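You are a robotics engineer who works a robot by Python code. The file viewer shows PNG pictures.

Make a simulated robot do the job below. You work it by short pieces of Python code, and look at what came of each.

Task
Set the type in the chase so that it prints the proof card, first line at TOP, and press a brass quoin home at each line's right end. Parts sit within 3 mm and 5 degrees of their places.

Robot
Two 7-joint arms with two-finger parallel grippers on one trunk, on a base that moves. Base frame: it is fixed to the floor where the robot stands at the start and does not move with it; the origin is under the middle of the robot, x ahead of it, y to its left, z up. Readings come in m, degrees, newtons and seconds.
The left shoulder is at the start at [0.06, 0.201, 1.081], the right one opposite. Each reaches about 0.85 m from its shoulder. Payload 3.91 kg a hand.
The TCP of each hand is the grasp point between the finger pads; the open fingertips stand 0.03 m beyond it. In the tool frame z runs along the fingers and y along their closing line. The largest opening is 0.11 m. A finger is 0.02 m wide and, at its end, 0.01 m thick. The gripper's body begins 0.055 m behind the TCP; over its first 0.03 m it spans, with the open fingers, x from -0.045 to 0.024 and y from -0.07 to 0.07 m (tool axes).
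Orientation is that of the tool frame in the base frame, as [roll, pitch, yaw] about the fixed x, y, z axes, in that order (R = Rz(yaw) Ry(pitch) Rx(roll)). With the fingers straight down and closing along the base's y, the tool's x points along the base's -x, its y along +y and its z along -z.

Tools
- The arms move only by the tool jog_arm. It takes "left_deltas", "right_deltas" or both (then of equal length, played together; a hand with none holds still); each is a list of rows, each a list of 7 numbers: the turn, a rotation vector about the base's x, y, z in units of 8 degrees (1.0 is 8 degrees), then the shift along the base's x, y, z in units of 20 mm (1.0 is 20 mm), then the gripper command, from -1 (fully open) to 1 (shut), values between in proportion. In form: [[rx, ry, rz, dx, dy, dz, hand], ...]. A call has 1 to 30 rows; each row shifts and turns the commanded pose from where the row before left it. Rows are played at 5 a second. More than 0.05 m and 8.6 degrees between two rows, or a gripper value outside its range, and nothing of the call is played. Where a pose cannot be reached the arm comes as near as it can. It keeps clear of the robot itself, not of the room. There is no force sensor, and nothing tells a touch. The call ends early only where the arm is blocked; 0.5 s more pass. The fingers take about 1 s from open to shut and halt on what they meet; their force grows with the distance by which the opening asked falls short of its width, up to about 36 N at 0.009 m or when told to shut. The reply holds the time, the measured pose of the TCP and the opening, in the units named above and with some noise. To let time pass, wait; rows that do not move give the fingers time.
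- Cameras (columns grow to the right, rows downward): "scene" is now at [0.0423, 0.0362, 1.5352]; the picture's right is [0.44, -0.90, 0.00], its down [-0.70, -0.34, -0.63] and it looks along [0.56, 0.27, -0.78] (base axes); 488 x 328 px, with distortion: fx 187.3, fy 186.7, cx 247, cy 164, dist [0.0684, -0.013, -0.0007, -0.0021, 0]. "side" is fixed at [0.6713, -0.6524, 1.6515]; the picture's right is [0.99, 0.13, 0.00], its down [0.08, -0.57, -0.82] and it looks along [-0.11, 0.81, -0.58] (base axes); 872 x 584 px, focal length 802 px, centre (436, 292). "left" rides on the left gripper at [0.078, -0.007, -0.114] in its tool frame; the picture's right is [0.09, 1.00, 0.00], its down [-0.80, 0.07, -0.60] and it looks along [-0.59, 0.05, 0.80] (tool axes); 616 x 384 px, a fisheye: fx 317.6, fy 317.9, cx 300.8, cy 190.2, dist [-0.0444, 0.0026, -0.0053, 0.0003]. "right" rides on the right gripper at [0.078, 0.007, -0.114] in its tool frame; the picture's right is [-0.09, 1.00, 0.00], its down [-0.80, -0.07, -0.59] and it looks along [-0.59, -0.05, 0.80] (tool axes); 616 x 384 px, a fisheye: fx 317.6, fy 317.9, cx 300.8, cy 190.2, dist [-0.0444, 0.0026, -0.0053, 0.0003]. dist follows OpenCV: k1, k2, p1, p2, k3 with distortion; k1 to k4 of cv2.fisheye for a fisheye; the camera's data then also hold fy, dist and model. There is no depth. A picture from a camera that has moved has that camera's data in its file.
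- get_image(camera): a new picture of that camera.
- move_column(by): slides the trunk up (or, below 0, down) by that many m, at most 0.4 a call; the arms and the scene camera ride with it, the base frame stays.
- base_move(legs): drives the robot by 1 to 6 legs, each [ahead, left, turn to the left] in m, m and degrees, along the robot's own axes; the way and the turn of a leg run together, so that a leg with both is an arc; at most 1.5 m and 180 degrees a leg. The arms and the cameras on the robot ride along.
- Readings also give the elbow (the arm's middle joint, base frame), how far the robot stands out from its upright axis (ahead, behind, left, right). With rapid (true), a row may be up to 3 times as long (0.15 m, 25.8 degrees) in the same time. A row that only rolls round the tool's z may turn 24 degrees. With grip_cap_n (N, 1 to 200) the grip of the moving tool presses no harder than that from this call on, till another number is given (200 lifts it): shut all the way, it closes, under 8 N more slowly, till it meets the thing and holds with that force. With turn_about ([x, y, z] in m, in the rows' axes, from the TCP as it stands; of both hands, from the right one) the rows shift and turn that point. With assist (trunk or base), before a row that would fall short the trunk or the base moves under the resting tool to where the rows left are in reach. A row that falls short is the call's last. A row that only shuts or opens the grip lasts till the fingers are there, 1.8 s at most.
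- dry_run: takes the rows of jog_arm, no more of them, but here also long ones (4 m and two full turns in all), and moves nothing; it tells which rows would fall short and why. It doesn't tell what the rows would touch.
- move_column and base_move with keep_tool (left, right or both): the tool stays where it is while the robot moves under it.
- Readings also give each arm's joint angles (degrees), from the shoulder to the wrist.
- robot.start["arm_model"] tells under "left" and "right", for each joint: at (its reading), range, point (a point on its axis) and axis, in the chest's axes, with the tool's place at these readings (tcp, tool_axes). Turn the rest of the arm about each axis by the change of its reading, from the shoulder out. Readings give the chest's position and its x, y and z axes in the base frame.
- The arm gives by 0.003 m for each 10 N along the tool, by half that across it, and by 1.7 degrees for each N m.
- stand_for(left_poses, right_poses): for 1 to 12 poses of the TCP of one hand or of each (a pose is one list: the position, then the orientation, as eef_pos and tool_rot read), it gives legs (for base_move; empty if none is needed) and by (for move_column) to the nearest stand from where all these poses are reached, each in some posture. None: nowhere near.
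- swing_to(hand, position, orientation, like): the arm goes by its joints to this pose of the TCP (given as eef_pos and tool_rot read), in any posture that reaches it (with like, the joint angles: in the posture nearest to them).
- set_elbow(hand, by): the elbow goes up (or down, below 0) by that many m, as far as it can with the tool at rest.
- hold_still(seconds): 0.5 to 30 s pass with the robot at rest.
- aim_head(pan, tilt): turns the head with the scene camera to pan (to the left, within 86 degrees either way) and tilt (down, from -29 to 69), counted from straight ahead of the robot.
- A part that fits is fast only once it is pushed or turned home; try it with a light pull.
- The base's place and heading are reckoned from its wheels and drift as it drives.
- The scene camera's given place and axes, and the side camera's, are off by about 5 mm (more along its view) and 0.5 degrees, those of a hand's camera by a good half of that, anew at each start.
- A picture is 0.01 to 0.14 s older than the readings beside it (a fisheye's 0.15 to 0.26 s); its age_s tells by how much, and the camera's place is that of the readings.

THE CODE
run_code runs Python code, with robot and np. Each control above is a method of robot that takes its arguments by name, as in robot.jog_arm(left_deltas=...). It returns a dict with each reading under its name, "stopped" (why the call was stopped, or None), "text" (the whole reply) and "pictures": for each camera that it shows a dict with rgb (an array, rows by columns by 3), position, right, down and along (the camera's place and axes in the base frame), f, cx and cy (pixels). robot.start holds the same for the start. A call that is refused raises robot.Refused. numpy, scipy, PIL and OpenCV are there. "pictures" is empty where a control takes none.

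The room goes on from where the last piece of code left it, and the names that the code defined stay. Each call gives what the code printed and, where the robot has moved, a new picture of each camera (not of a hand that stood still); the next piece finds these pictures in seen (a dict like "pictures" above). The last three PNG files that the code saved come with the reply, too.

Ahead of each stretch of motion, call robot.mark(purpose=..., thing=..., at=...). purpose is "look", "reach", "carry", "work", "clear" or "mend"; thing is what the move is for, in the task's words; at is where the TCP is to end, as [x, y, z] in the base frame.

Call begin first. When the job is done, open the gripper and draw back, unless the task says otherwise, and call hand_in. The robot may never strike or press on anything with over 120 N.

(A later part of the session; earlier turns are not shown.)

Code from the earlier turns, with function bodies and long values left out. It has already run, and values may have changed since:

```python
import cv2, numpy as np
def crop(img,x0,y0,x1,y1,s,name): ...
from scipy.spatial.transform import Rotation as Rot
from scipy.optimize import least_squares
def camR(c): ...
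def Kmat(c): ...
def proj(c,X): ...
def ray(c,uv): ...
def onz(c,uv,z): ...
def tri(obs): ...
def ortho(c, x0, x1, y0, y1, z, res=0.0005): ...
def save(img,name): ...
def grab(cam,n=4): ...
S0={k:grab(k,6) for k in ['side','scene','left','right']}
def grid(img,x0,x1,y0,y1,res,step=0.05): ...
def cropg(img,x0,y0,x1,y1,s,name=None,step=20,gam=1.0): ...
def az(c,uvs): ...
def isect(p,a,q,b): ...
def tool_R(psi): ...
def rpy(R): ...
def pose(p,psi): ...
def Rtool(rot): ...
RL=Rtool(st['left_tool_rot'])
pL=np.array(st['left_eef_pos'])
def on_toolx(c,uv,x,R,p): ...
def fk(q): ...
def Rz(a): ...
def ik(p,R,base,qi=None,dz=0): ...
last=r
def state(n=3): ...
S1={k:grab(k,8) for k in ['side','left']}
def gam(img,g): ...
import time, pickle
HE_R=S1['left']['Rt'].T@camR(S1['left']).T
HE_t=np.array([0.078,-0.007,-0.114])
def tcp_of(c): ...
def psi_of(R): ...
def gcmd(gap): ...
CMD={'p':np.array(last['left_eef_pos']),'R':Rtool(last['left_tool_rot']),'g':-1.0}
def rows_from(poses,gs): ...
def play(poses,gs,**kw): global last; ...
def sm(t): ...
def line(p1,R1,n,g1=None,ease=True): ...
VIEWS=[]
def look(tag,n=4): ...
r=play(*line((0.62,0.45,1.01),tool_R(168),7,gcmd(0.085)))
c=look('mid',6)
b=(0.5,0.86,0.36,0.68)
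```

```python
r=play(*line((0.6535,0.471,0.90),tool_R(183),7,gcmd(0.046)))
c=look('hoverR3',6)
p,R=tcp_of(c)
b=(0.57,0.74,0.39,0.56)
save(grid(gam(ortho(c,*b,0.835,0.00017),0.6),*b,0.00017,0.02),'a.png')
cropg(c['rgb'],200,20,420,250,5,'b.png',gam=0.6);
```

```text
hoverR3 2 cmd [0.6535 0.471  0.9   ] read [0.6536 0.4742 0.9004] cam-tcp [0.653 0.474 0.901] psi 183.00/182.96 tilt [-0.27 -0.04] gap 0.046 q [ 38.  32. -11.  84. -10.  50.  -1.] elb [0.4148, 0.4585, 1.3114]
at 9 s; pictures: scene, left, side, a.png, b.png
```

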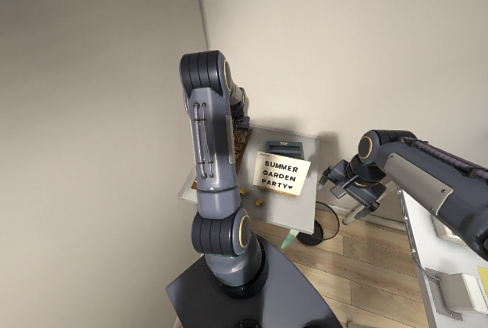

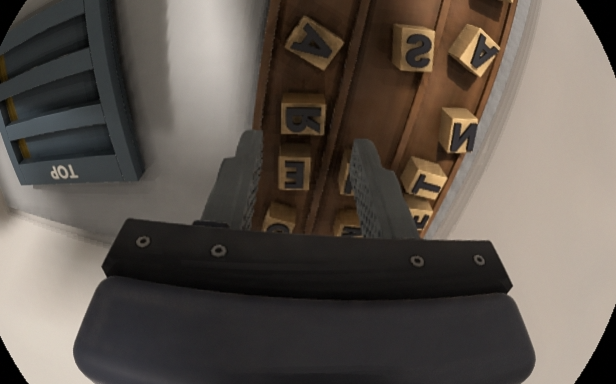

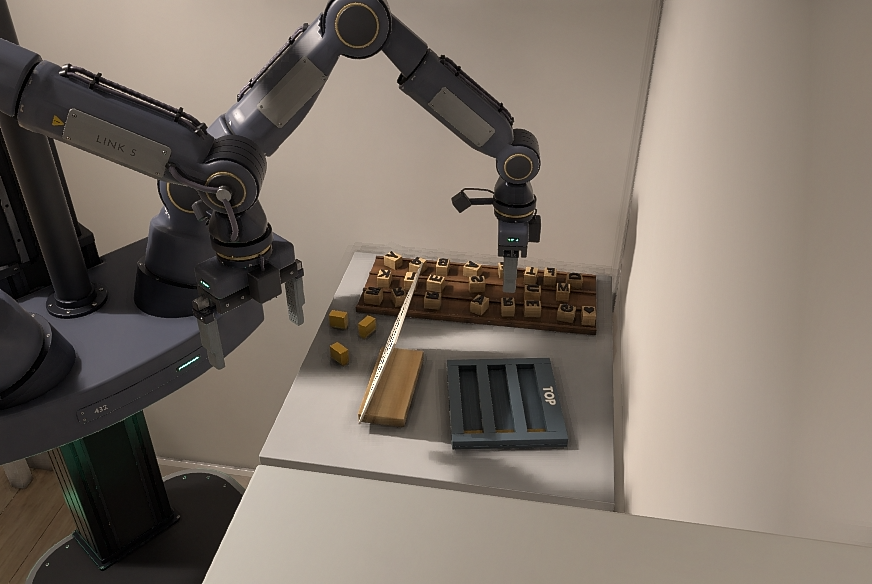

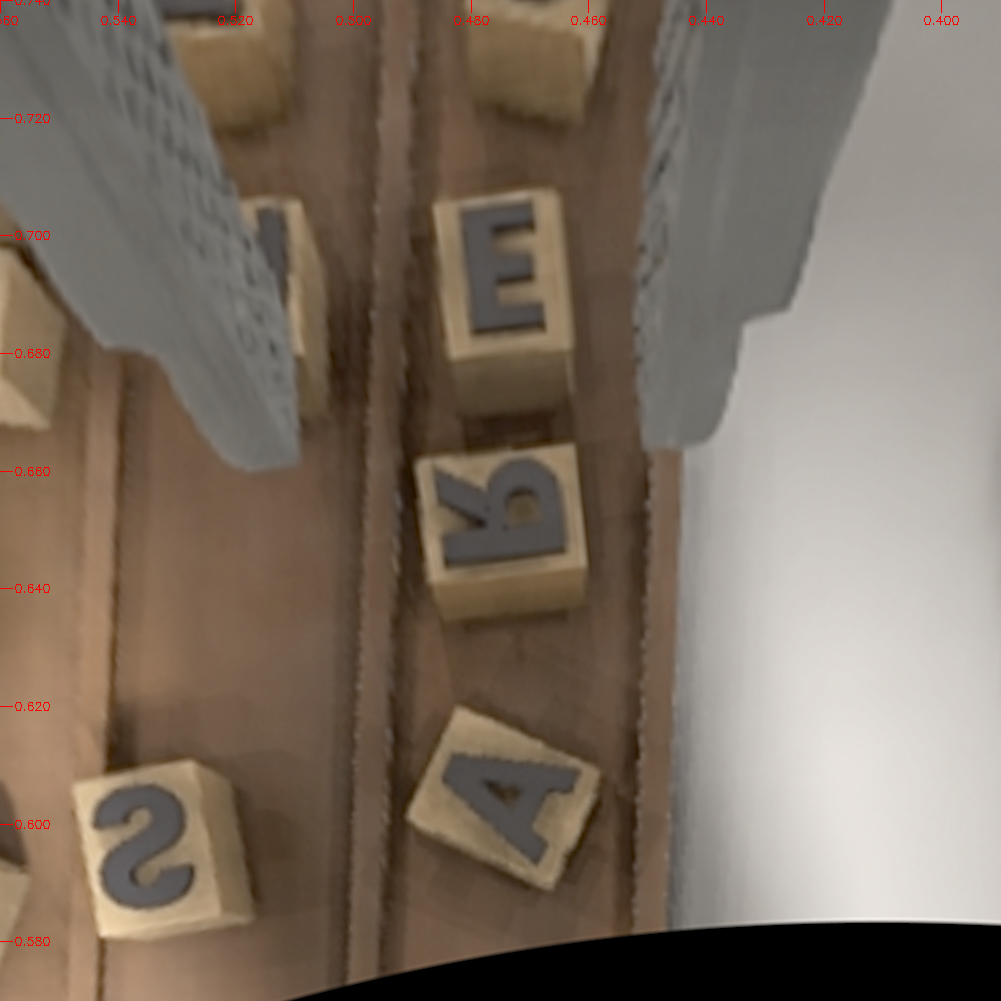

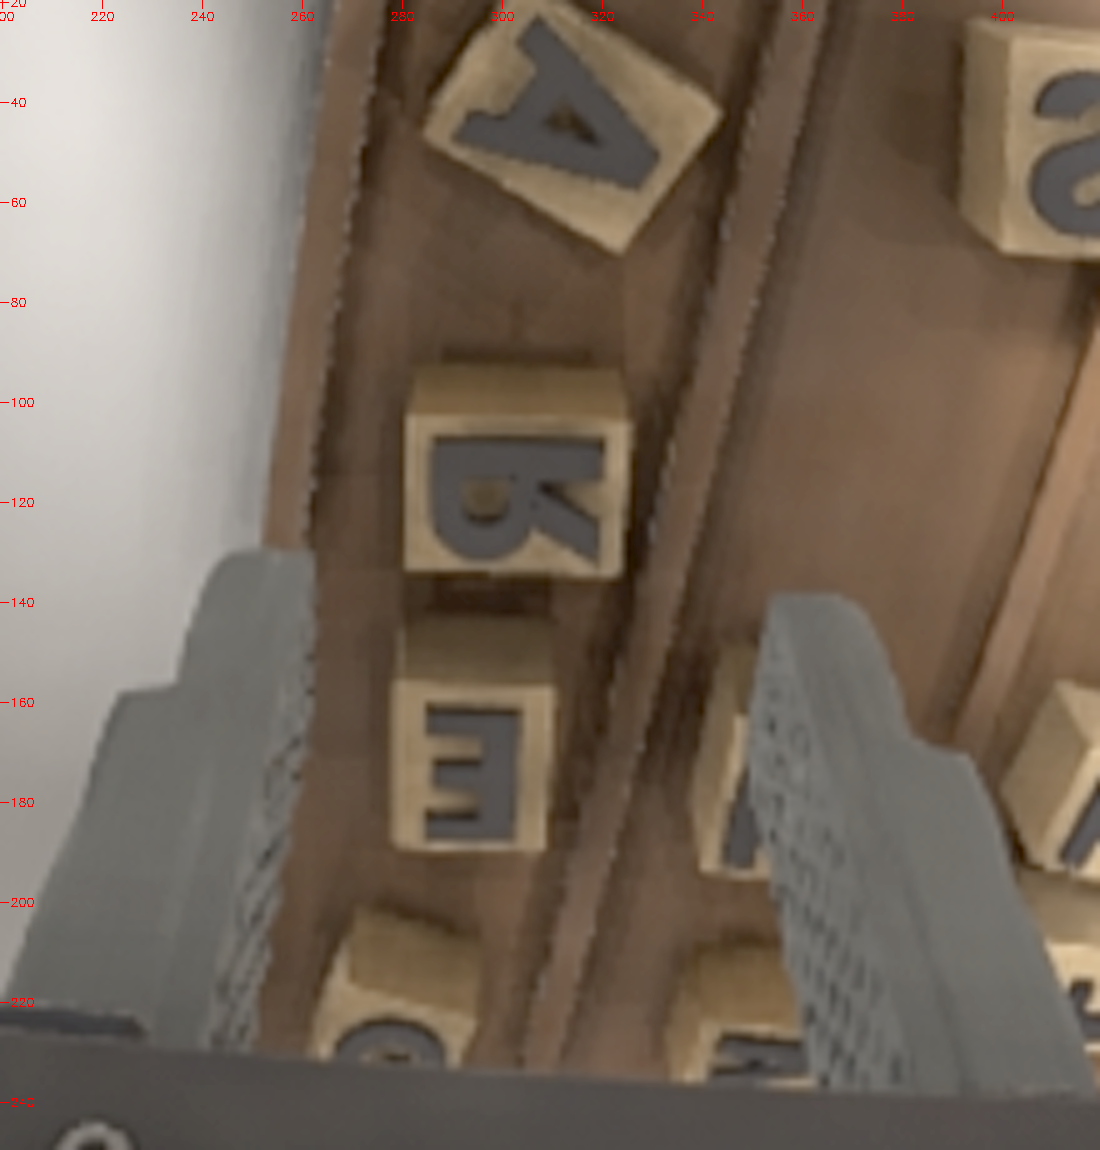

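```python
from scipy.ndimage import map_coordinates, gaussian_filter
for v in VIEWS: print(v['position'],v['right'])
def mkcam(c,pos,Rc):  # Rc: rows right,down,along
    d=dict(c); d['position']=np.array(pos); d['right'],d['down'],d['along']=Rc[0],Rc[1],Rc[2]; return d
def box_corners(cx,cy,th,ztop,L,W,H):
    u=np.array([np.cos(np.radians(th)),np.sin(np.radians(th)),0]); v=np.array([-u[1],u[0],0]); c0=np.array([cx,cy,ztop])
    top=[c0+u*L/2*a+v*W/2*b for a,b in ((1,1),(-1,1),(-1,-1),(1,-1))]
    return np.array(top+[t-[0,0,H] for t in top])
BOX_E=[(0,1,'t',0),(1,2,'t',1),(2,3,'t',2),(3,0,'t',3),(4,5,'b',0),(5,6,'b',1),(6,7,'b',2),(7,4,'b',3),(0,4,'v',0),(1,5,'v',1),(2,6,'v',2),(3,7,'v',3)]
def box_edges(C,o):
    # returns visible edges (i,j,kind,silhouette?) seen from o
    cen=C.mean(0); vis=[]
    for k in range(4):
        m=(C[k]+C[(k+1)%4]+C[k+4]+C[(k+1)%4+4])/4; n=m-cen; d=o-m
        vis.append(np.dot(n,d)/np.linalg.norm(n)/np.linalg.norm(d))
    out=[]
    for i,j,kind,k in BOX_E:
        if kind=='t':
            if vis[k]<=0: out.append((i,j,kind,True))
            elif vis[k]>0.12: out.append((i,j,kind,False))
        elif kind=='b':
            if vis[k]>0.12: out.append((i,j,kind,True))
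        else:
            a,b=vis[k-1],vis[k]
            if (a>0)!=(b>0) and max(a,b)>0.12: out.append((i,j,kind,True))
    return out
def ray_box(o,P,cen,Rb,half):
    # does the segment o->P pass through the box (cen, axes Rb columns, half)?
    oo=(o-cen)@Rb; dd=(P-o)@Rb
    dd=np.where(np.abs(dd)<1e-12,1e-12,dd)
    t1=(-half-oo)/dd; t2=(half-oo)/dd
    tn=np.minimum(t1,t2).max(1); tf=np.maximum(t1,t2).min(1)
    return (tn<tf)&(tf>0)&(tn<1-1e-6)
def hand_boxes(gap,m=0.0015):
    B=[]
    for s in (1,-1):
        B.append((np.array([0,s*(gap/2+0.0055),0.02]),np.array([0.0105+m,0.0055+m,0.0105+m])))
        B.append((np.array([0,s*(gap/2+0.0085),-0.025]),np.array([0.0115+m,0.0085+m,0.036+m])))
    B.append((np.array([0,0,-0.09]),np.array([0.0255,0.06,0.033])))
    return B
def hand_occ(c,P,m=0.0015):
    p,R=tcp_of(c); occ=np.zeros(len(P),bool)
    for cen,half in hand_boxes(c['gap'],m): occ|=ray_box(np.array(c['position']),P,p+R@cen,R,half)
    return occ
def draw_edges(c,segs,x0,y0,x1,y1,s,name=None,g=0.6,pts=None,col=(0,255,0)):
    im=cropg(c['rgb'],x0,y0,x1,y1,s,None,gam=g)
    for a,b in segs:
        uv=(proj(c,np.linspace(a,b,12))-[x0,y0]+.5)*s-.5
        cv2.polylines(im,[np.round(uv*16).astype(np.int32)],False,col,1,cv2.LINE_AA,4)
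    if pts is not None:
        for q in (pts-[x0,y0]+.5)*s-.5: cv2.circle(im,(int(round(q[0])),int(round(q[1]))),1,(255,0,0),-1)
    if name: save(im,name)
    return im
def tool_segs(c):
    p,R=tcp_of(c); S=[]
    for s in (1,-1):
        y=s*c['gap']/2; y2=s*(c['gap']/2+0.01)
        Q=[(0.01,y,-0.05),(0.01,y,0.03),(-0.01,y,0.03),(-0.01,y,-0.05)]
        S+=[(Q[i],Q[i+1]) for i in range(3)]+[((0.01,y,0.03),(0.01,y2,0.03)),((0.01,y2,0.03),(0.01,y2,0.01))]
    return [(p+R@np.array(a),p+R@np.array(b)) for a,b in S]
draw_edges(VIEWS[2],tool_segs(VIEWS[2]),200,115,420,250,6,'a.png')
draw_edges(VIEWS[0],tool_segs(VIEWS[0]),130,115,480,250,4,'b.png');
```

```text
[0.507  0.4669 1.2624] [ 0.5275  0.8496 -0.0003]
[0.5437 0.4633 1.1233] [0.1237 0.9924 0.0004]
[0.576  0.4631 1.0154] [-0.1378  0.9904 -0.0005]
at 9 s; pictures: a.png, b.png
```

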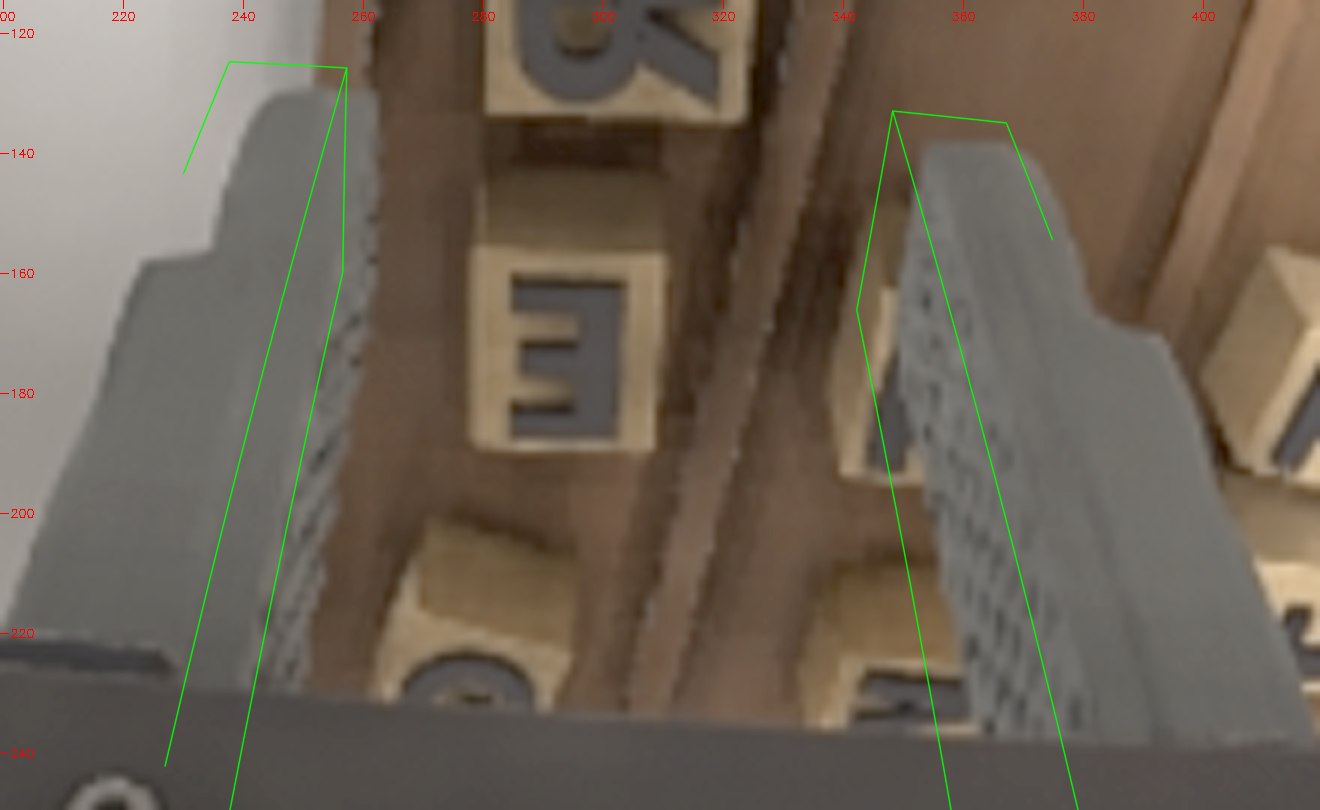

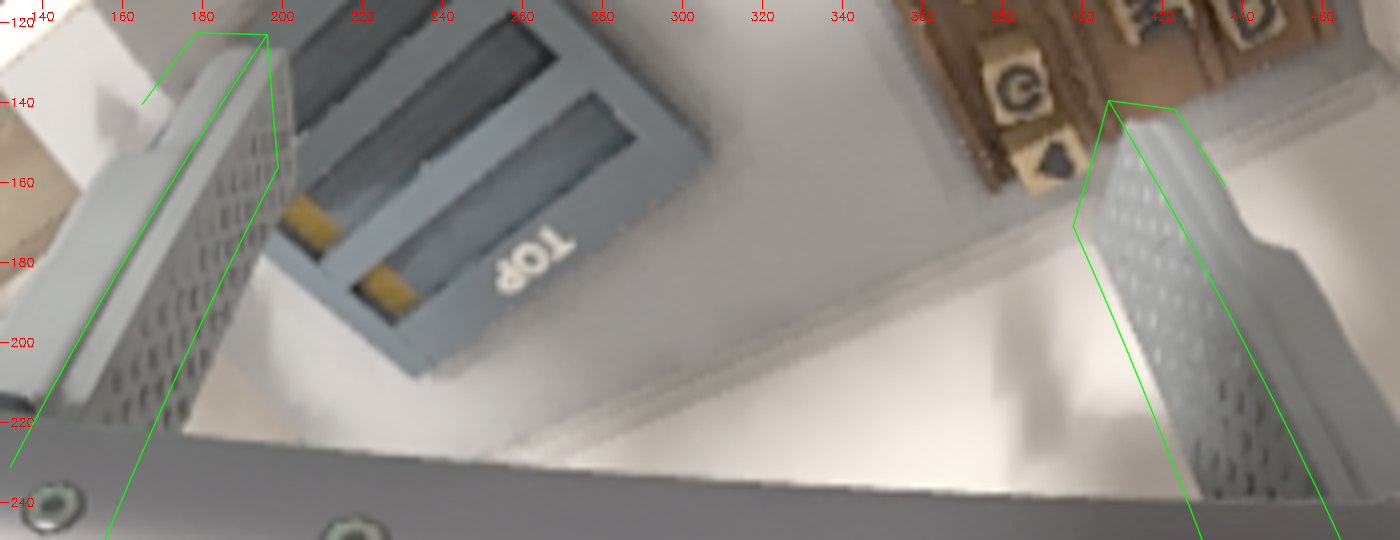

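```python
def lum(c,mode):
    key='_L'+mode
    if key not in c:
        f=c['rgb'].astype(np.float32)
        if mode=='g': L=f.mean(2)
        elif mode=='w': L=(f[...,0]+f[...,1])/2      # wood
        elif mode=='y': L=(f[...,0]*0.4+f[...,1]*0.9-f[...,2]*1.3)
        elif mode=='b': L=(f[...,2]-f[...,0])
        c[key]=L
    return c[key]
def measure(c,P,T,inside,k=3.0,mode='g',pol=0,minG=1.5):
    """P points on edges, T tangents, inside: a 3D point on the inner side. pol=-1: darker outward. returns uv found, normal, ok, strength"""
    uv=proj(c,P); t=proj(c,P+T*1e-4)-uv; t/=np.linalg.norm(t,axis=1,keepdims=True); n=np.stack([t[:,1],-t[:,0]],1)
    s=np.sign(((uv-proj(c,inside))*n).sum(1)); n*=s[:,None]
    ds=np.arange(-k-1,k+1.01,0.25)
    def prof(L):
        pr=0
        for a in (-1,0,1):
            q=uv[:,None,:]+n[:,None,:]*ds[None,:,None]+t[:,None,:]*a
            pr=pr+map_coordinates(L,[q[...,1],q[...,0]],order=3,mode='nearest',prefilter=False)/3
        return (pr[:,4:]-pr[:,:-4])
    if mode=='rgb':
        G=np.sqrt(sum(prof(c['rgb'][...,i].astype(np.float32))**2 for i in range(3))/3)
    else:
        G=prof(lum(c,mode)); pol=np.broadcast_to(pol,(len(P),))[:,None]; G=np.where(pol==0,np.abs(G),G*pol)
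    d=ds[2:-2]
    loc=np.zeros_like(G,bool); loc[:,1:-1]=(G[:,1:-1]>=G[:,:-2])&(G[:,1:-1]>G[:,2:])
    sc=np.where(loc,G*np.exp(-0.5*(d/k)**2)[None],-1); i=np.clip(sc.argmax(1),1,len(d)-2); a=np.arange(len(P))
    g0,g1,g2=G[a,i-1],G[a,i],G[a,i+1]; off=d[i]+0.25*0.5*(g0-g2)/np.where(np.abs(g0-2*g1+g2)<1e-9,-1e-9,g0-2*g1+g2)
    H,W=c['rgb'].shape[:2]
    ok=(sc[a,i]>minG)&(uv[:,0]>4)&(uv[:,0]<W-5)&(uv[:,1]>4)&(uv[:,1]<H-5)
    if c.get('model')=='fisheye': ok&=np.hypot(uv[:,0]-c['cx'],uv[:,1]-c['cy'])<295
    return uv+n*off[:,None],n,ok,g1
HE_R0=HE_R.copy(); HE_t0=HE_t.copy()
def toolcam(c,x):
    Rr=Rot.from_rotvec(np.radians(x[3:6])).as_matrix()@HE_R0
    return mkcam(c,HE_t0+x[:3]/1000,Rr.T)
def finger_pts(gap,x):
    hw=x[6]/1000; P=[];T=[];I=[]
    for s in (1,-1):
        y=s*gap/2
        for z in np.linspace(-0.02,0.024,12): P.append((-hw,y,z));T.append((0,0,1));I.append((0,y+s*0.003,z))
        for xx in np.linspace(-0.006,0.006,6): P.append((xx,y,0.03));T.append((1,0,0));I.append((xx,y+s*0.003,0.025))
        for yy in np.linspace(0.0015,0.005,4): P.append((hw,y+s*yy,0.03));T.append((0,1,0));I.append((hw,y+s*yy,0.02))
    for yy in np.linspace(-0.04,0.04,16): P.append((0.024,yy,x[7]/1000));T.append((0,1,0));I.append((0.024,yy,-0.07))
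    return np.array(P,float),np.array(T,float),np.array(I,float)
x=np.array([2,-2.7,0,0,0,0,9.5,-60.]); VV=[S0['left']]+VIEWS[:3]; S0['left']['gap']=0.1101
for it,k in enumerate((6,4,2,1.5)):
    M=[]
    for v in VV:
        P,T,I=finger_pts(v['gap'],x); M.append(measure(toolcam(v,x),P,T,I,k,'rgb',minG=2))
    def f(x):
        r=[]
        for v,(uv,n,ok,g) in zip(VV,M):
            r.append((((proj(toolcam(v,x),finger_pts(v['gap'],x)[0])-uv)*n).sum(1))[ok]/0.4)
        return np.concatenate(r+[x[:3]/3,x[3:6]/0.4,[(x[6]-10)/0.5]])
    s=least_squares(f,x,loss='soft_l1'); x=s.x; print(x,np.median(np.abs(s.fun))*0.4,len(s.fun))
print('sd',np.sqrt(np.diag(np.linalg.inv(s.jac.T@s.jac))))
xhe=x.copy()
ims=[]
for v,m in ((VV[3],M[3]),(VV[2],M[2])):
    tc=toolcam(v,x); S=[]
    for sg in (1,-1):
        y=sg*v['gap']/2; hw=x[6]/1000; Q=[(hw,y,-0.05),(hw,y,0.03),(-hw,y,0.03),(-hw,y,-0.05)]; S+=[(np.array(Q[i]),np.array(Q[i+1])) for i in range(3)]
    ims.append(draw_edges(tc,S,160,115,440,250,4,pts=m[0][m[2]]))
save(np.vstack(ims),'a.png')
```

```text
[  0.8115  -3.0265   0.7633   0.0471   0.2214  -0.1569   9.7107 -62.0221] 0.27614474770386094 186
[  0.7203  -3.0659   0.7725   0.0259   0.2564  -0.1394   9.7326 -62.5474] 0.2674536306262901 191
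[  0.7298  -3.33     0.8093  -0.043    0.2437  -0.1898   9.7244 -62.5113] 0.25425356299736096 191
[  0.7456  -3.4606   0.874   -0.0863   0.2361  -0.2051   9.7301 -62.4673] 0.2485311774061513 190
sd [0.484  0.2864 0.3361 0.0802 0.2179 0.0707 0.0693 0.3812]
at 9 s; pictures: a.png
```

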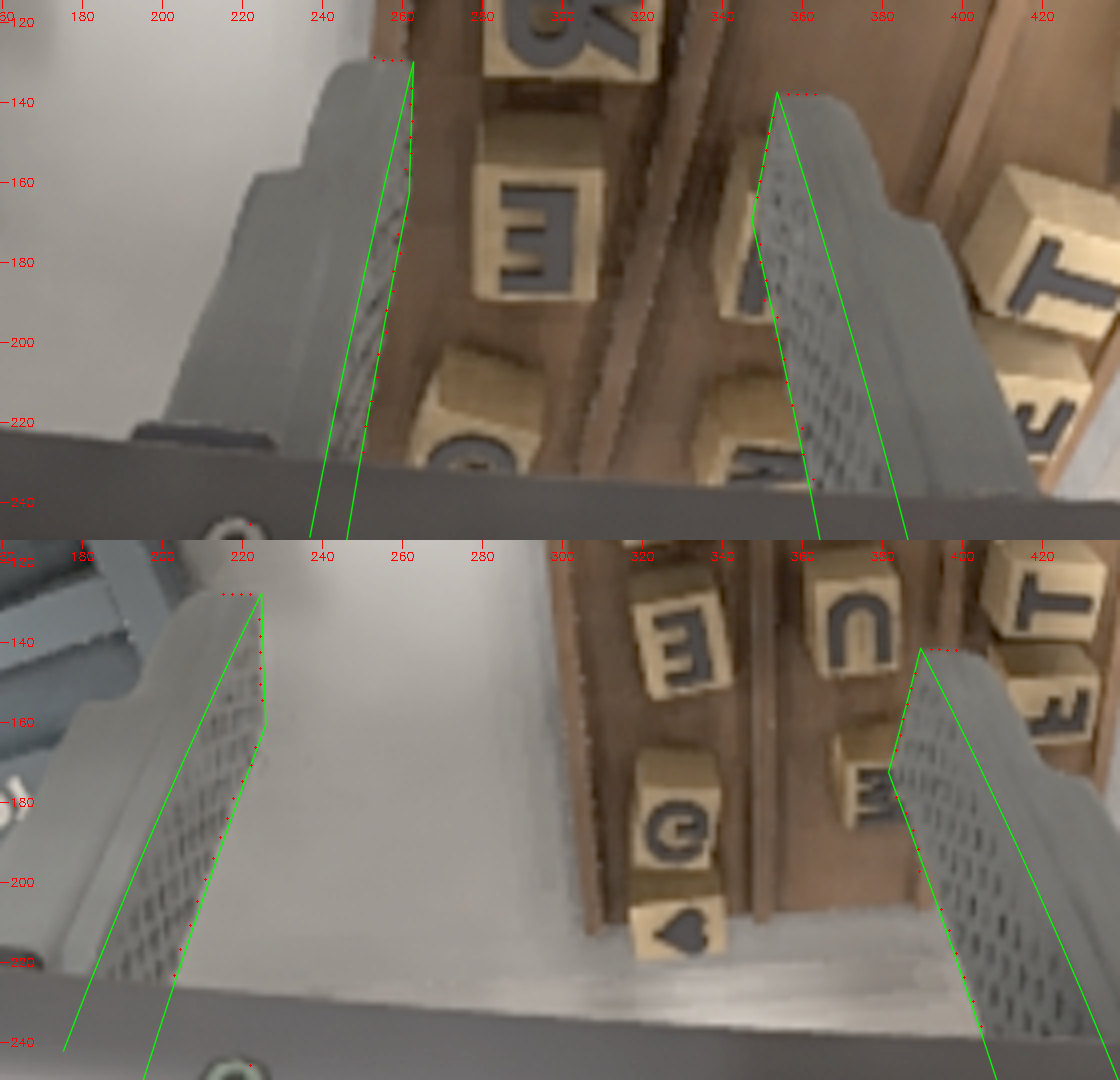

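```python
def set_he(x):
    global HE_R,HE_t
    HE_R=Rot.from_rotvec(np.radians(x[3:6])).as_matrix()@HE_R0; HE_t=HE_t0+x[:3]/1000
for v in VV:
    v['Rg']=camR(v).T@HE_R0.T; v['pg']=np.array(v['position'])-v['Rg']@HE_t0   # tool pose as given
set_he(xhe)
def cam_at(c,p,R): return mkcam(c,p+R@HE_t,(R@HE_R).T)
def view_cam(v,d=None):
    d=v.get('d',np.zeros(6)) if d is None else d
    R=Rot.from_rotvec(np.radians(d[3:])).as_matrix()@v['Rg']
    return cam_at(v,v['cmd_p']+d[:3]/1000,R)
TY={'heart':(0.7895,0.4664,90),'G':(0.7535,0.4676,-7),'E2':(0.6965,0.4754,185),'R3':(0.654,0.475,-85.5),'A1':(0.605,0.4748,65),'U':(0.6956,0.521,2),'S':(0.596,0.5366,8),'A2':(0.5846,0.5825,-22),'N':(0.647,0.5885,14),'T':(0.6914,0.575,-98),'F':(0.7265,0.576,90),'M2':(0.750,0.530,90),'D':(0.771,0.567,3)}
TY={k:np.array([a-0.0015,b-0.0065,t],float) for k,(a,b,t) in TY.items()}
DIM=dict(L=0.027,W=0.021,H=0.024,zt=0.835)
CH=dict(x=0.652,y=0.238,th=8.0,z=0.82,sw=0.028,pitch=0.046,sl=0.148,dep=0.012,mt=0.024,mb=0.02,ms=0.016)
def ch_frame(ch):
    u=np.array([np.cos(np.radians(ch['th'])),np.sin(np.radians(ch['th'])),0]); v=np.array([-u[1],u[0],0]); return np.array([ch['x'],ch['y'],ch['z']]),u,v
def ch_segs(ch,floor=False):
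    # (a,b,inside,kind)
    o,u,v=ch_frame(ch); S=[]
    def rect(u0,u1,v0,v1,kind,dz=0):
        Q=[o+u*a+v*b+[0,0,dz] for a,b in ((u1,v1),(u0,v1),(u0,v0),(u1,v0))]; m=np.mean(Q,0)
        for i in range(4): S.append((Q[i],Q[(i+1)%4],m,kind+str(i)))
    for k in (1,0,-1): rect(k*ch['pitch']-ch['sw']/2,k*ch['pitch']+ch['sw']/2,-ch['sl']/2,ch['sl']/2,'s%d'%(1-k))
    rect(-ch['pitch']-ch['sw']/2-ch['mb'],ch['pitch']+ch['sw']/2+ch['mt'],-ch['sl']/2-ch['ms'],ch['sl']/2+ch['ms'],'o')
    if floor:
        for k in (1,0,-1): rect(k*ch['pitch']-ch['sw']/2,k*ch['pitch']+ch['sw']/2,-ch['sl']/2,ch['sl']/2,'f%d'%(1-k),-ch['dep'])
    return S
def ty_box(t,dim=None):
    dim=dim or DIM; return box_corners(t[0],t[1],t[2],dim['zt'],dim['L'],dim['W'],dim['H'])
def all_segs(c,names=None,chase=True):
    S=[]
    for k in (names if names is not None else TY):
        C=ty_box(TY[k]); S+=[(C[i],C[j]) for i,j,_,_ in box_edges(C,c['position'])]
    if chase: S+=[(a,b) for a,b,_,_ in ch_segs(CH)]
    return S
for i,nm in enumerate(('a.png','b.png','c.png')):
    c=view_cam(VIEWS[i]); draw_edges(c,all_segs(c),*[(160,0,490,230),(40,0,470,240),(0,0,520,240)][i],3,nm)
```

```text
at 9 s; pictures: a.png, b.png, c.png
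```

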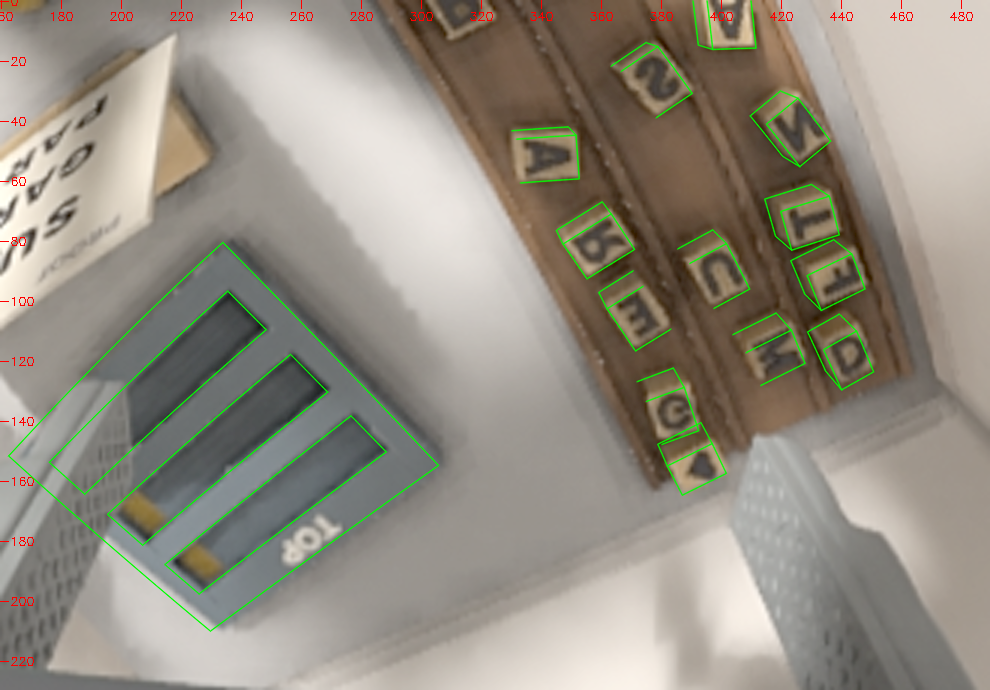

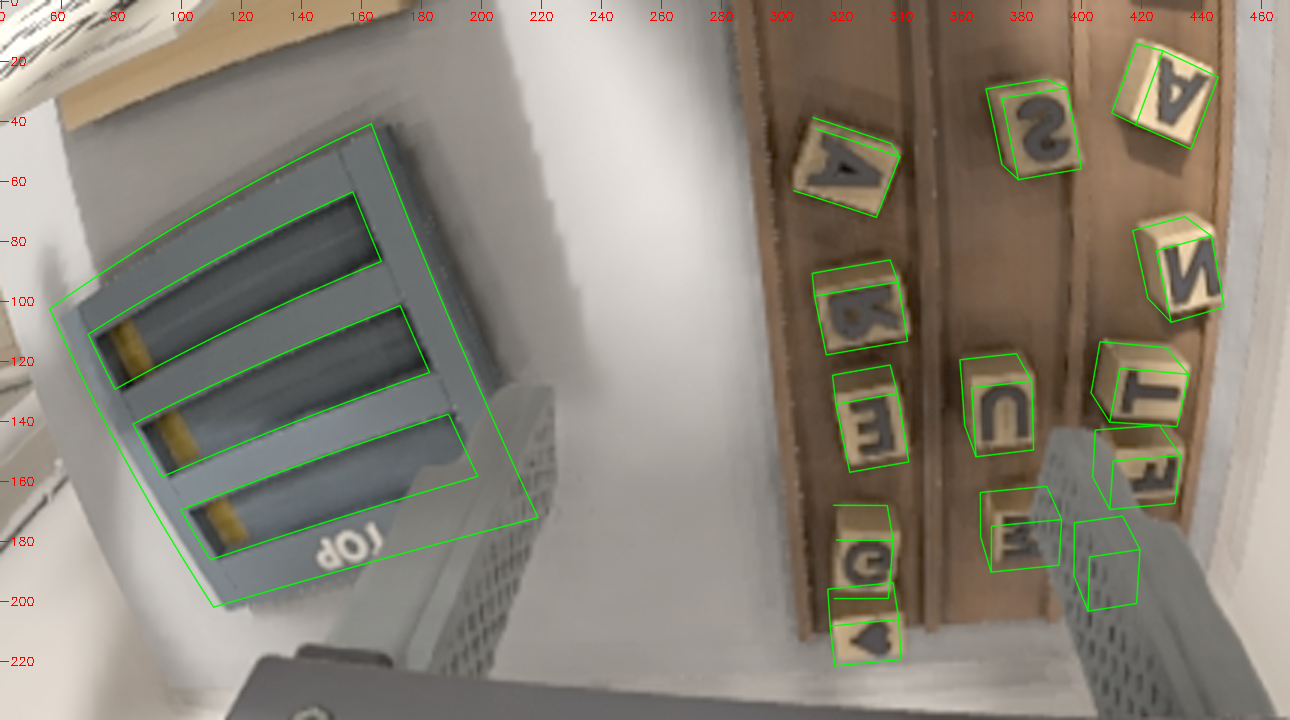

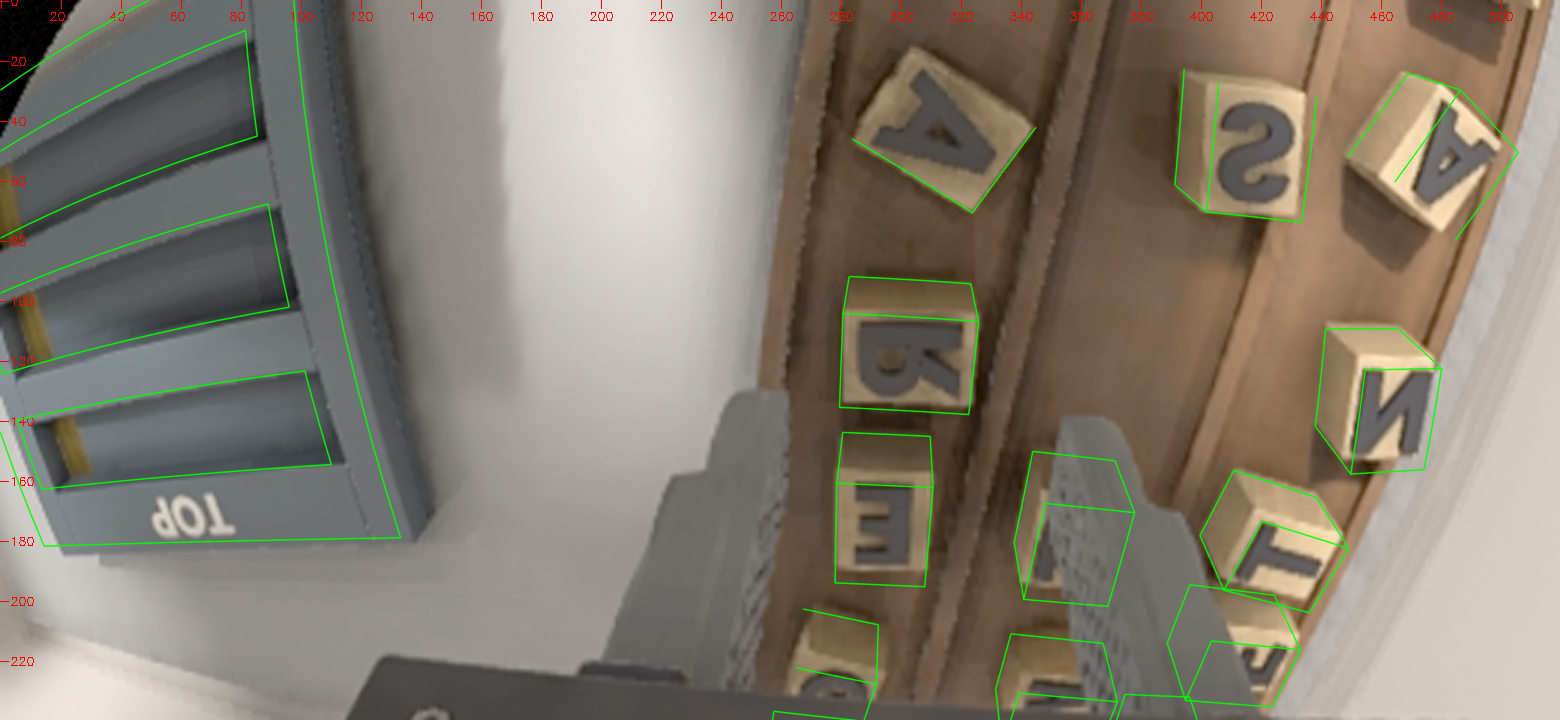

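```python
def ty_samples(t,dim,spec):
    C=ty_box(t,dim); i,j,a=spec
    return C[i]*(1-a[:,None])+C[j]*a[:,None]
def box_spec(C,o,n=5):
    I=[];J=[];A=[];K=[]
    for i,j,kind,sil in box_edges(C,o):
        for a in np.linspace(0.2,0.8,n if kind!='v' else 3): I.append(i);J.append(j);A.append(a);K.append(kind+('s' if sil else 'i'))
    return (np.array(I),np.array(J),np.array(A)),np.array(K)
def occ_boxes(c,P,boxes,m=0.0008):
    occ=np.zeros(len(P),bool); o=np.array(c['position'])
    for C in boxes:
        ax=np.stack([C[0]-C[1],C[0]-C[3],C[0]-C[4]],1); h=np.linalg.norm(ax,axis=0)
        occ|=ray_box(o,P,C.mean(0),ax/h,h/2+m)
    return occ
def meas_box(c,C,others,k,mode='w'):
    spec,K=box_spec(C,c['position']); i,j,a=spec
    P=C[i]*(1-a[:,None])+C[j]*a[:,None]; T=C[j]-C[i]; T/=np.linalg.norm(T,axis=1,keepdims=True)
    ins=np.where((K=='ti')[:,None],C[:4].mean(0),C.mean(0))
    uv,n,ok,g=measure(c,P,T,ins,k,mode,-1,minG=2)
    if 'gap' in c: ok&=~hand_occ(c,P)
    ok&=~occ_boxes(c,P,others)
    w=np.select([K=='ts',K=='ti',K=='vs',K=='bs'],[1,0.8,0.7,0.5])*np.clip(g/8,0.3,1)
    return dict(spec=(i[ok],j[ok],a[ok]),uv=uv[ok],n=n[ok],w=w[ok],K=K[ok])
def res_box(c,C,m):
    i,j,a=m['spec']
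    if len(i)==0: return np.zeros(0)
    return ((proj(c,C[i]*(1-a[:,None])+C[j]*a[:,None])-m['uv'])*m['n']).sum(1)*m['w']
def ch_arr(ch):
    S=ch_segs(ch); return np.array([s[0] for s in S]),np.array([s[1] for s in S]),np.array([s[2] for s in S]),[s[3] for s in S]
def meas_ch(c,ch,others,k):
    A,B,I,K=ch_arr(ch); idx=[];a=[]
    for e in range(len(A)):
        n=int(np.linalg.norm(B[e]-A[e])/0.005)
        for t in np.linspace(0.003,np.linalg.norm(B[e]-A[e])-0.003,n)/np.linalg.norm(B[e]-A[e]): idx.append(e);a.append(t)
    idx=np.array(idx);a=np.array(a); P=A[idx]*(1-a[:,None])+B[idx]*a[:,None]; T=B[idx]-A[idx]; T/=np.linalg.norm(T,axis=1,keepdims=True)
    slot=np.array([K[e][0]=='s' for e in idx])
    # outer edges: side face visible -> darker outward, else the table is brighter
    nrm=np.cross(T,[0,0,1.]); nrm*=np.sign(((P-I[idx])*nrm).sum(1))[:,None]
    d=np.array(c['position'])-P; facing=(d*nrm).sum(1)/np.linalg.norm(d,axis=1)
    pol=np.where(slot,1,np.where(facing>0,-1,1))
    uv,n,ok,g=measure(c,P,T,P-nrm*0.003,k,'g',pol,minG=1.2)
    if 'gap' in c: ok&=~hand_occ(c,P,0.002)
    ok&=~occ_boxes(c,P,others,0.001)
    ok&=slot|(np.abs(facing)>0.15)
    w=np.where(slot,1,0.4)*np.clip(g/4,0.3,1)
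    return dict(idx=idx[ok],a=a[ok],uv=uv[ok],n=n[ok],w=w[ok])
def res_ch(c,ch,m):
    if len(m['idx'])==0: return np.zeros(0)
    A,B,I,K=ch_arr(ch); a=m['a'][:,None]
    return ((proj(c,A[m['idx']]*(1-a)+B[m['idx']]*a)-m['uv'])*m['n']).sum(1)*m['w']
# re-seat the guesses lower
c1=view_cam(VIEWS[1]); c0=view_cam(VIEWS[0])
for k in TY:
    cc=c0 if k in('D','M2') else c1
    TY[k][:2]=onz(cc,proj(cc,[TY[k][0],TY[k][1],DIM['zt']]),0.827)[0,:2]
DIM.update(zt=0.827,L=0.027,W=0.021,H=0.024)
CH['x'],CH['y']=onz(c0,proj(c0,[CH['x'],CH['y']+0.001,0.82]),0.812)[0,:2]; CH['z']=0.812; CH['pitch']=0.0465; CH['sl']=0.149
def bundle(views,names,ks=(4,3,2,1.5),dimkeys=('L','W','H','zt'),chkeys=('x','y','th','z','sw','pitch','sl','mt','mb','ms'),verbose=True):
    sc=lambda k: 1 if k=='th' else 1000
    def pack():
        return np.concatenate([v.get('d',np.zeros(6)) for v in views]+[TY[k]*[1000,1000,1] for k in names]+[[DIM[k]*1000 for k in dimkeys],[CH[k]*sc(k) for k in chkeys]])
    def unpack(x):
        n=6*len(views); ds=x[:n].reshape(-1,6); ty={k:x[n+3*i:n+3*i+3]/[1000,1000,1] for i,k in enumerate(names)}; n+=3*len(names)
        dim=dict(DIM); dim.update({k:x[n+i]/1000 for i,k in enumerate(dimkeys)}); n+=len(dimkeys)
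        ch=dict(CH); ch.update({k:x[n+i]/sc(k) for i,k in enumerate(chkeys)}); return ds,ty,dim,ch
    for k_ in ks:
        x0=pack(); MM=[]
        for v in views:
            c=v['camf'](v,v.get('d')) if 'camf' in v else view_cam(v); lum(v,'w');lum(v,'g'); c['_Lw']=v['_Lw'];c['_Lg']=v['_Lg']
            BX={k:ty_box(TY[k]) for k in TY}
            MM.append(({k:meas_box(c,BX[k],[BX[q] for q in BX if q!=k],k_*v.get('ks',1)) for k in names if k not in v.get('skip',())}, None if v.get('nochase') else meas_ch(c,CH,[],k_*v.get('ks',1))))
        def f(x):
            ds,ty,dim,ch=unpack(x); r=[]; BX={k:ty_box(ty[k],dim) for k in names}
            for v,d,(mb,mc) in zip(views,ds,MM):
                c=v['camf'](v,d) if 'camf' in v else view_cam(v,d)
                r+=[res_box(c,BX[k],m)/0.4 for k,m in mb.items()]
                if mc is not None: r.append(res_ch(c,ch,mc)/0.4)
            r=np.concatenate(r); r=np.sign(r)*np.sqrt(2*np.log1p(r*r/2))
            pri=[d/np.array(v.get('sig',[.7,.7,.7,.15,.15,.15])) for v,d in zip(views,ds)]
            return np.concatenate([r]+pri+[(x-x0)*0.05])
        s=least_squares(f,x0,max_nfev=8); ds,ty,dim,ch=unpack(s.x)
        for v,d in zip(views,ds): v['d']=d
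        TY.update(ty); DIM.update(dim); CH.update(ch)
        if verbose: print(k_,'n',len(s.fun),'med px %.2f'%(np.median(np.abs(s.fun))*0.4),{k:round(DIM[k]*1000,2) for k in DIM},{k:round(CH[k]*sc(k),2) for k in CH})
    return s,MM
t0=time.time()
s,MM=bundle(VIEWS[:3],list(TY)); print(time.time()-t0)
for v in VIEWS: print(v['d'])
for i,nm in enumerate(('a.png','b.png','c.png')):
    c=view_cam(VIEWS[i]); pts=np.vstack([m['uv'] for m in MM[i][0].values()]+[MM[i][1]['uv']]); draw_edges(c,all_segs(c),*[(160,0,490,230),(40,0,470,240),(0,0,520,240)][i],3,nm,pts=pts)
```

```text
4 n 1646 med px 0.12 {'L': np.float64(28.37), 'W': np.float64(22.28), 'H': np.float64(19.84), 'zt': np.float64(824.54)} {'x': np.float64(655.51), 'y': np.float64(236.11), 'th': np.float64(8.88), 'z': np.float64(813.17), 'sw': np.float64(28.86), 'pitch': np.float64(46.31), 'sl': np.float64(150.07), 'dep': 12.0, 'mt': np.float64(28.24), 'mb': np.float64(23.18), 'ms': np.float64(14.97)}
3 n 1695 med px 0.12 {'L': np.float64(28.42), 'W': np.float64(22.35), 'H': np.float64(19.57), 'zt': np.float64(824.46)} {'x': np.float64(655.58), 'y': np.float64(235.9), 'th': np.float64(8.88), 'z': np.float64(812.79), 'sw': np.float64(28.89), 'pitch': np.float64(46.36), 'sl': np.float64(150.14), 'dep': 12.0, 'mt': np.float64(27.92), 'mb': np.float64(29.62), 'ms': np.float64(14.99)}
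2 n 1698 med px 0.11 {'L': np.float64(28.42), 'W': np.float64(22.37), 'H': np.float64(19.51), 'zt': np.float64(824.45)} {'x': np.float64(655.57), 'y': np.float64(236.01), 'th': np.float64(8.89), 'z': np.float64(812.96), 'sw': np.float64(28.88), 'pitch': np.float64(46.34), 'sl': np.float64(150.1), 'dep': 12.0, 'mt': np.float64(27.86), 'mb': np.float64(29.89), 'ms': np.float64(15.0)}
1.5 n 1675 med px 0.11 {'L': np.float64(28.43), 'W': np.float64(22.38), 'H': np.float64(19.51), 'zt': np.float64(824.36)} {'x': np.float64(655.5), 'y': np.float64(236.13), 'th': np.float64(8.89), 'z': np.float64(813.07), 'sw': np.float64(28.86), 'pitch': np.float64(46.32), 'sl': np.float64(150.02), 'dep': 12.0, 'mt': np.float64(27.71), 'mb': np.float64(29.75), 'ms': np.float64(14.98)}
15.662354230880737
[ 0.5301  0.2283  0.6155 -0.1337  0.044   0.109 ]
[ 0.4435 -0.2047 -0.9426 -0.0387 -0.0724 -0.0353]
[-0.9723 -0.0245  0.3273 -0.0031 -0.1612 -0.0913]
at 9 s; pictures: a.png, b.png, c.png
```

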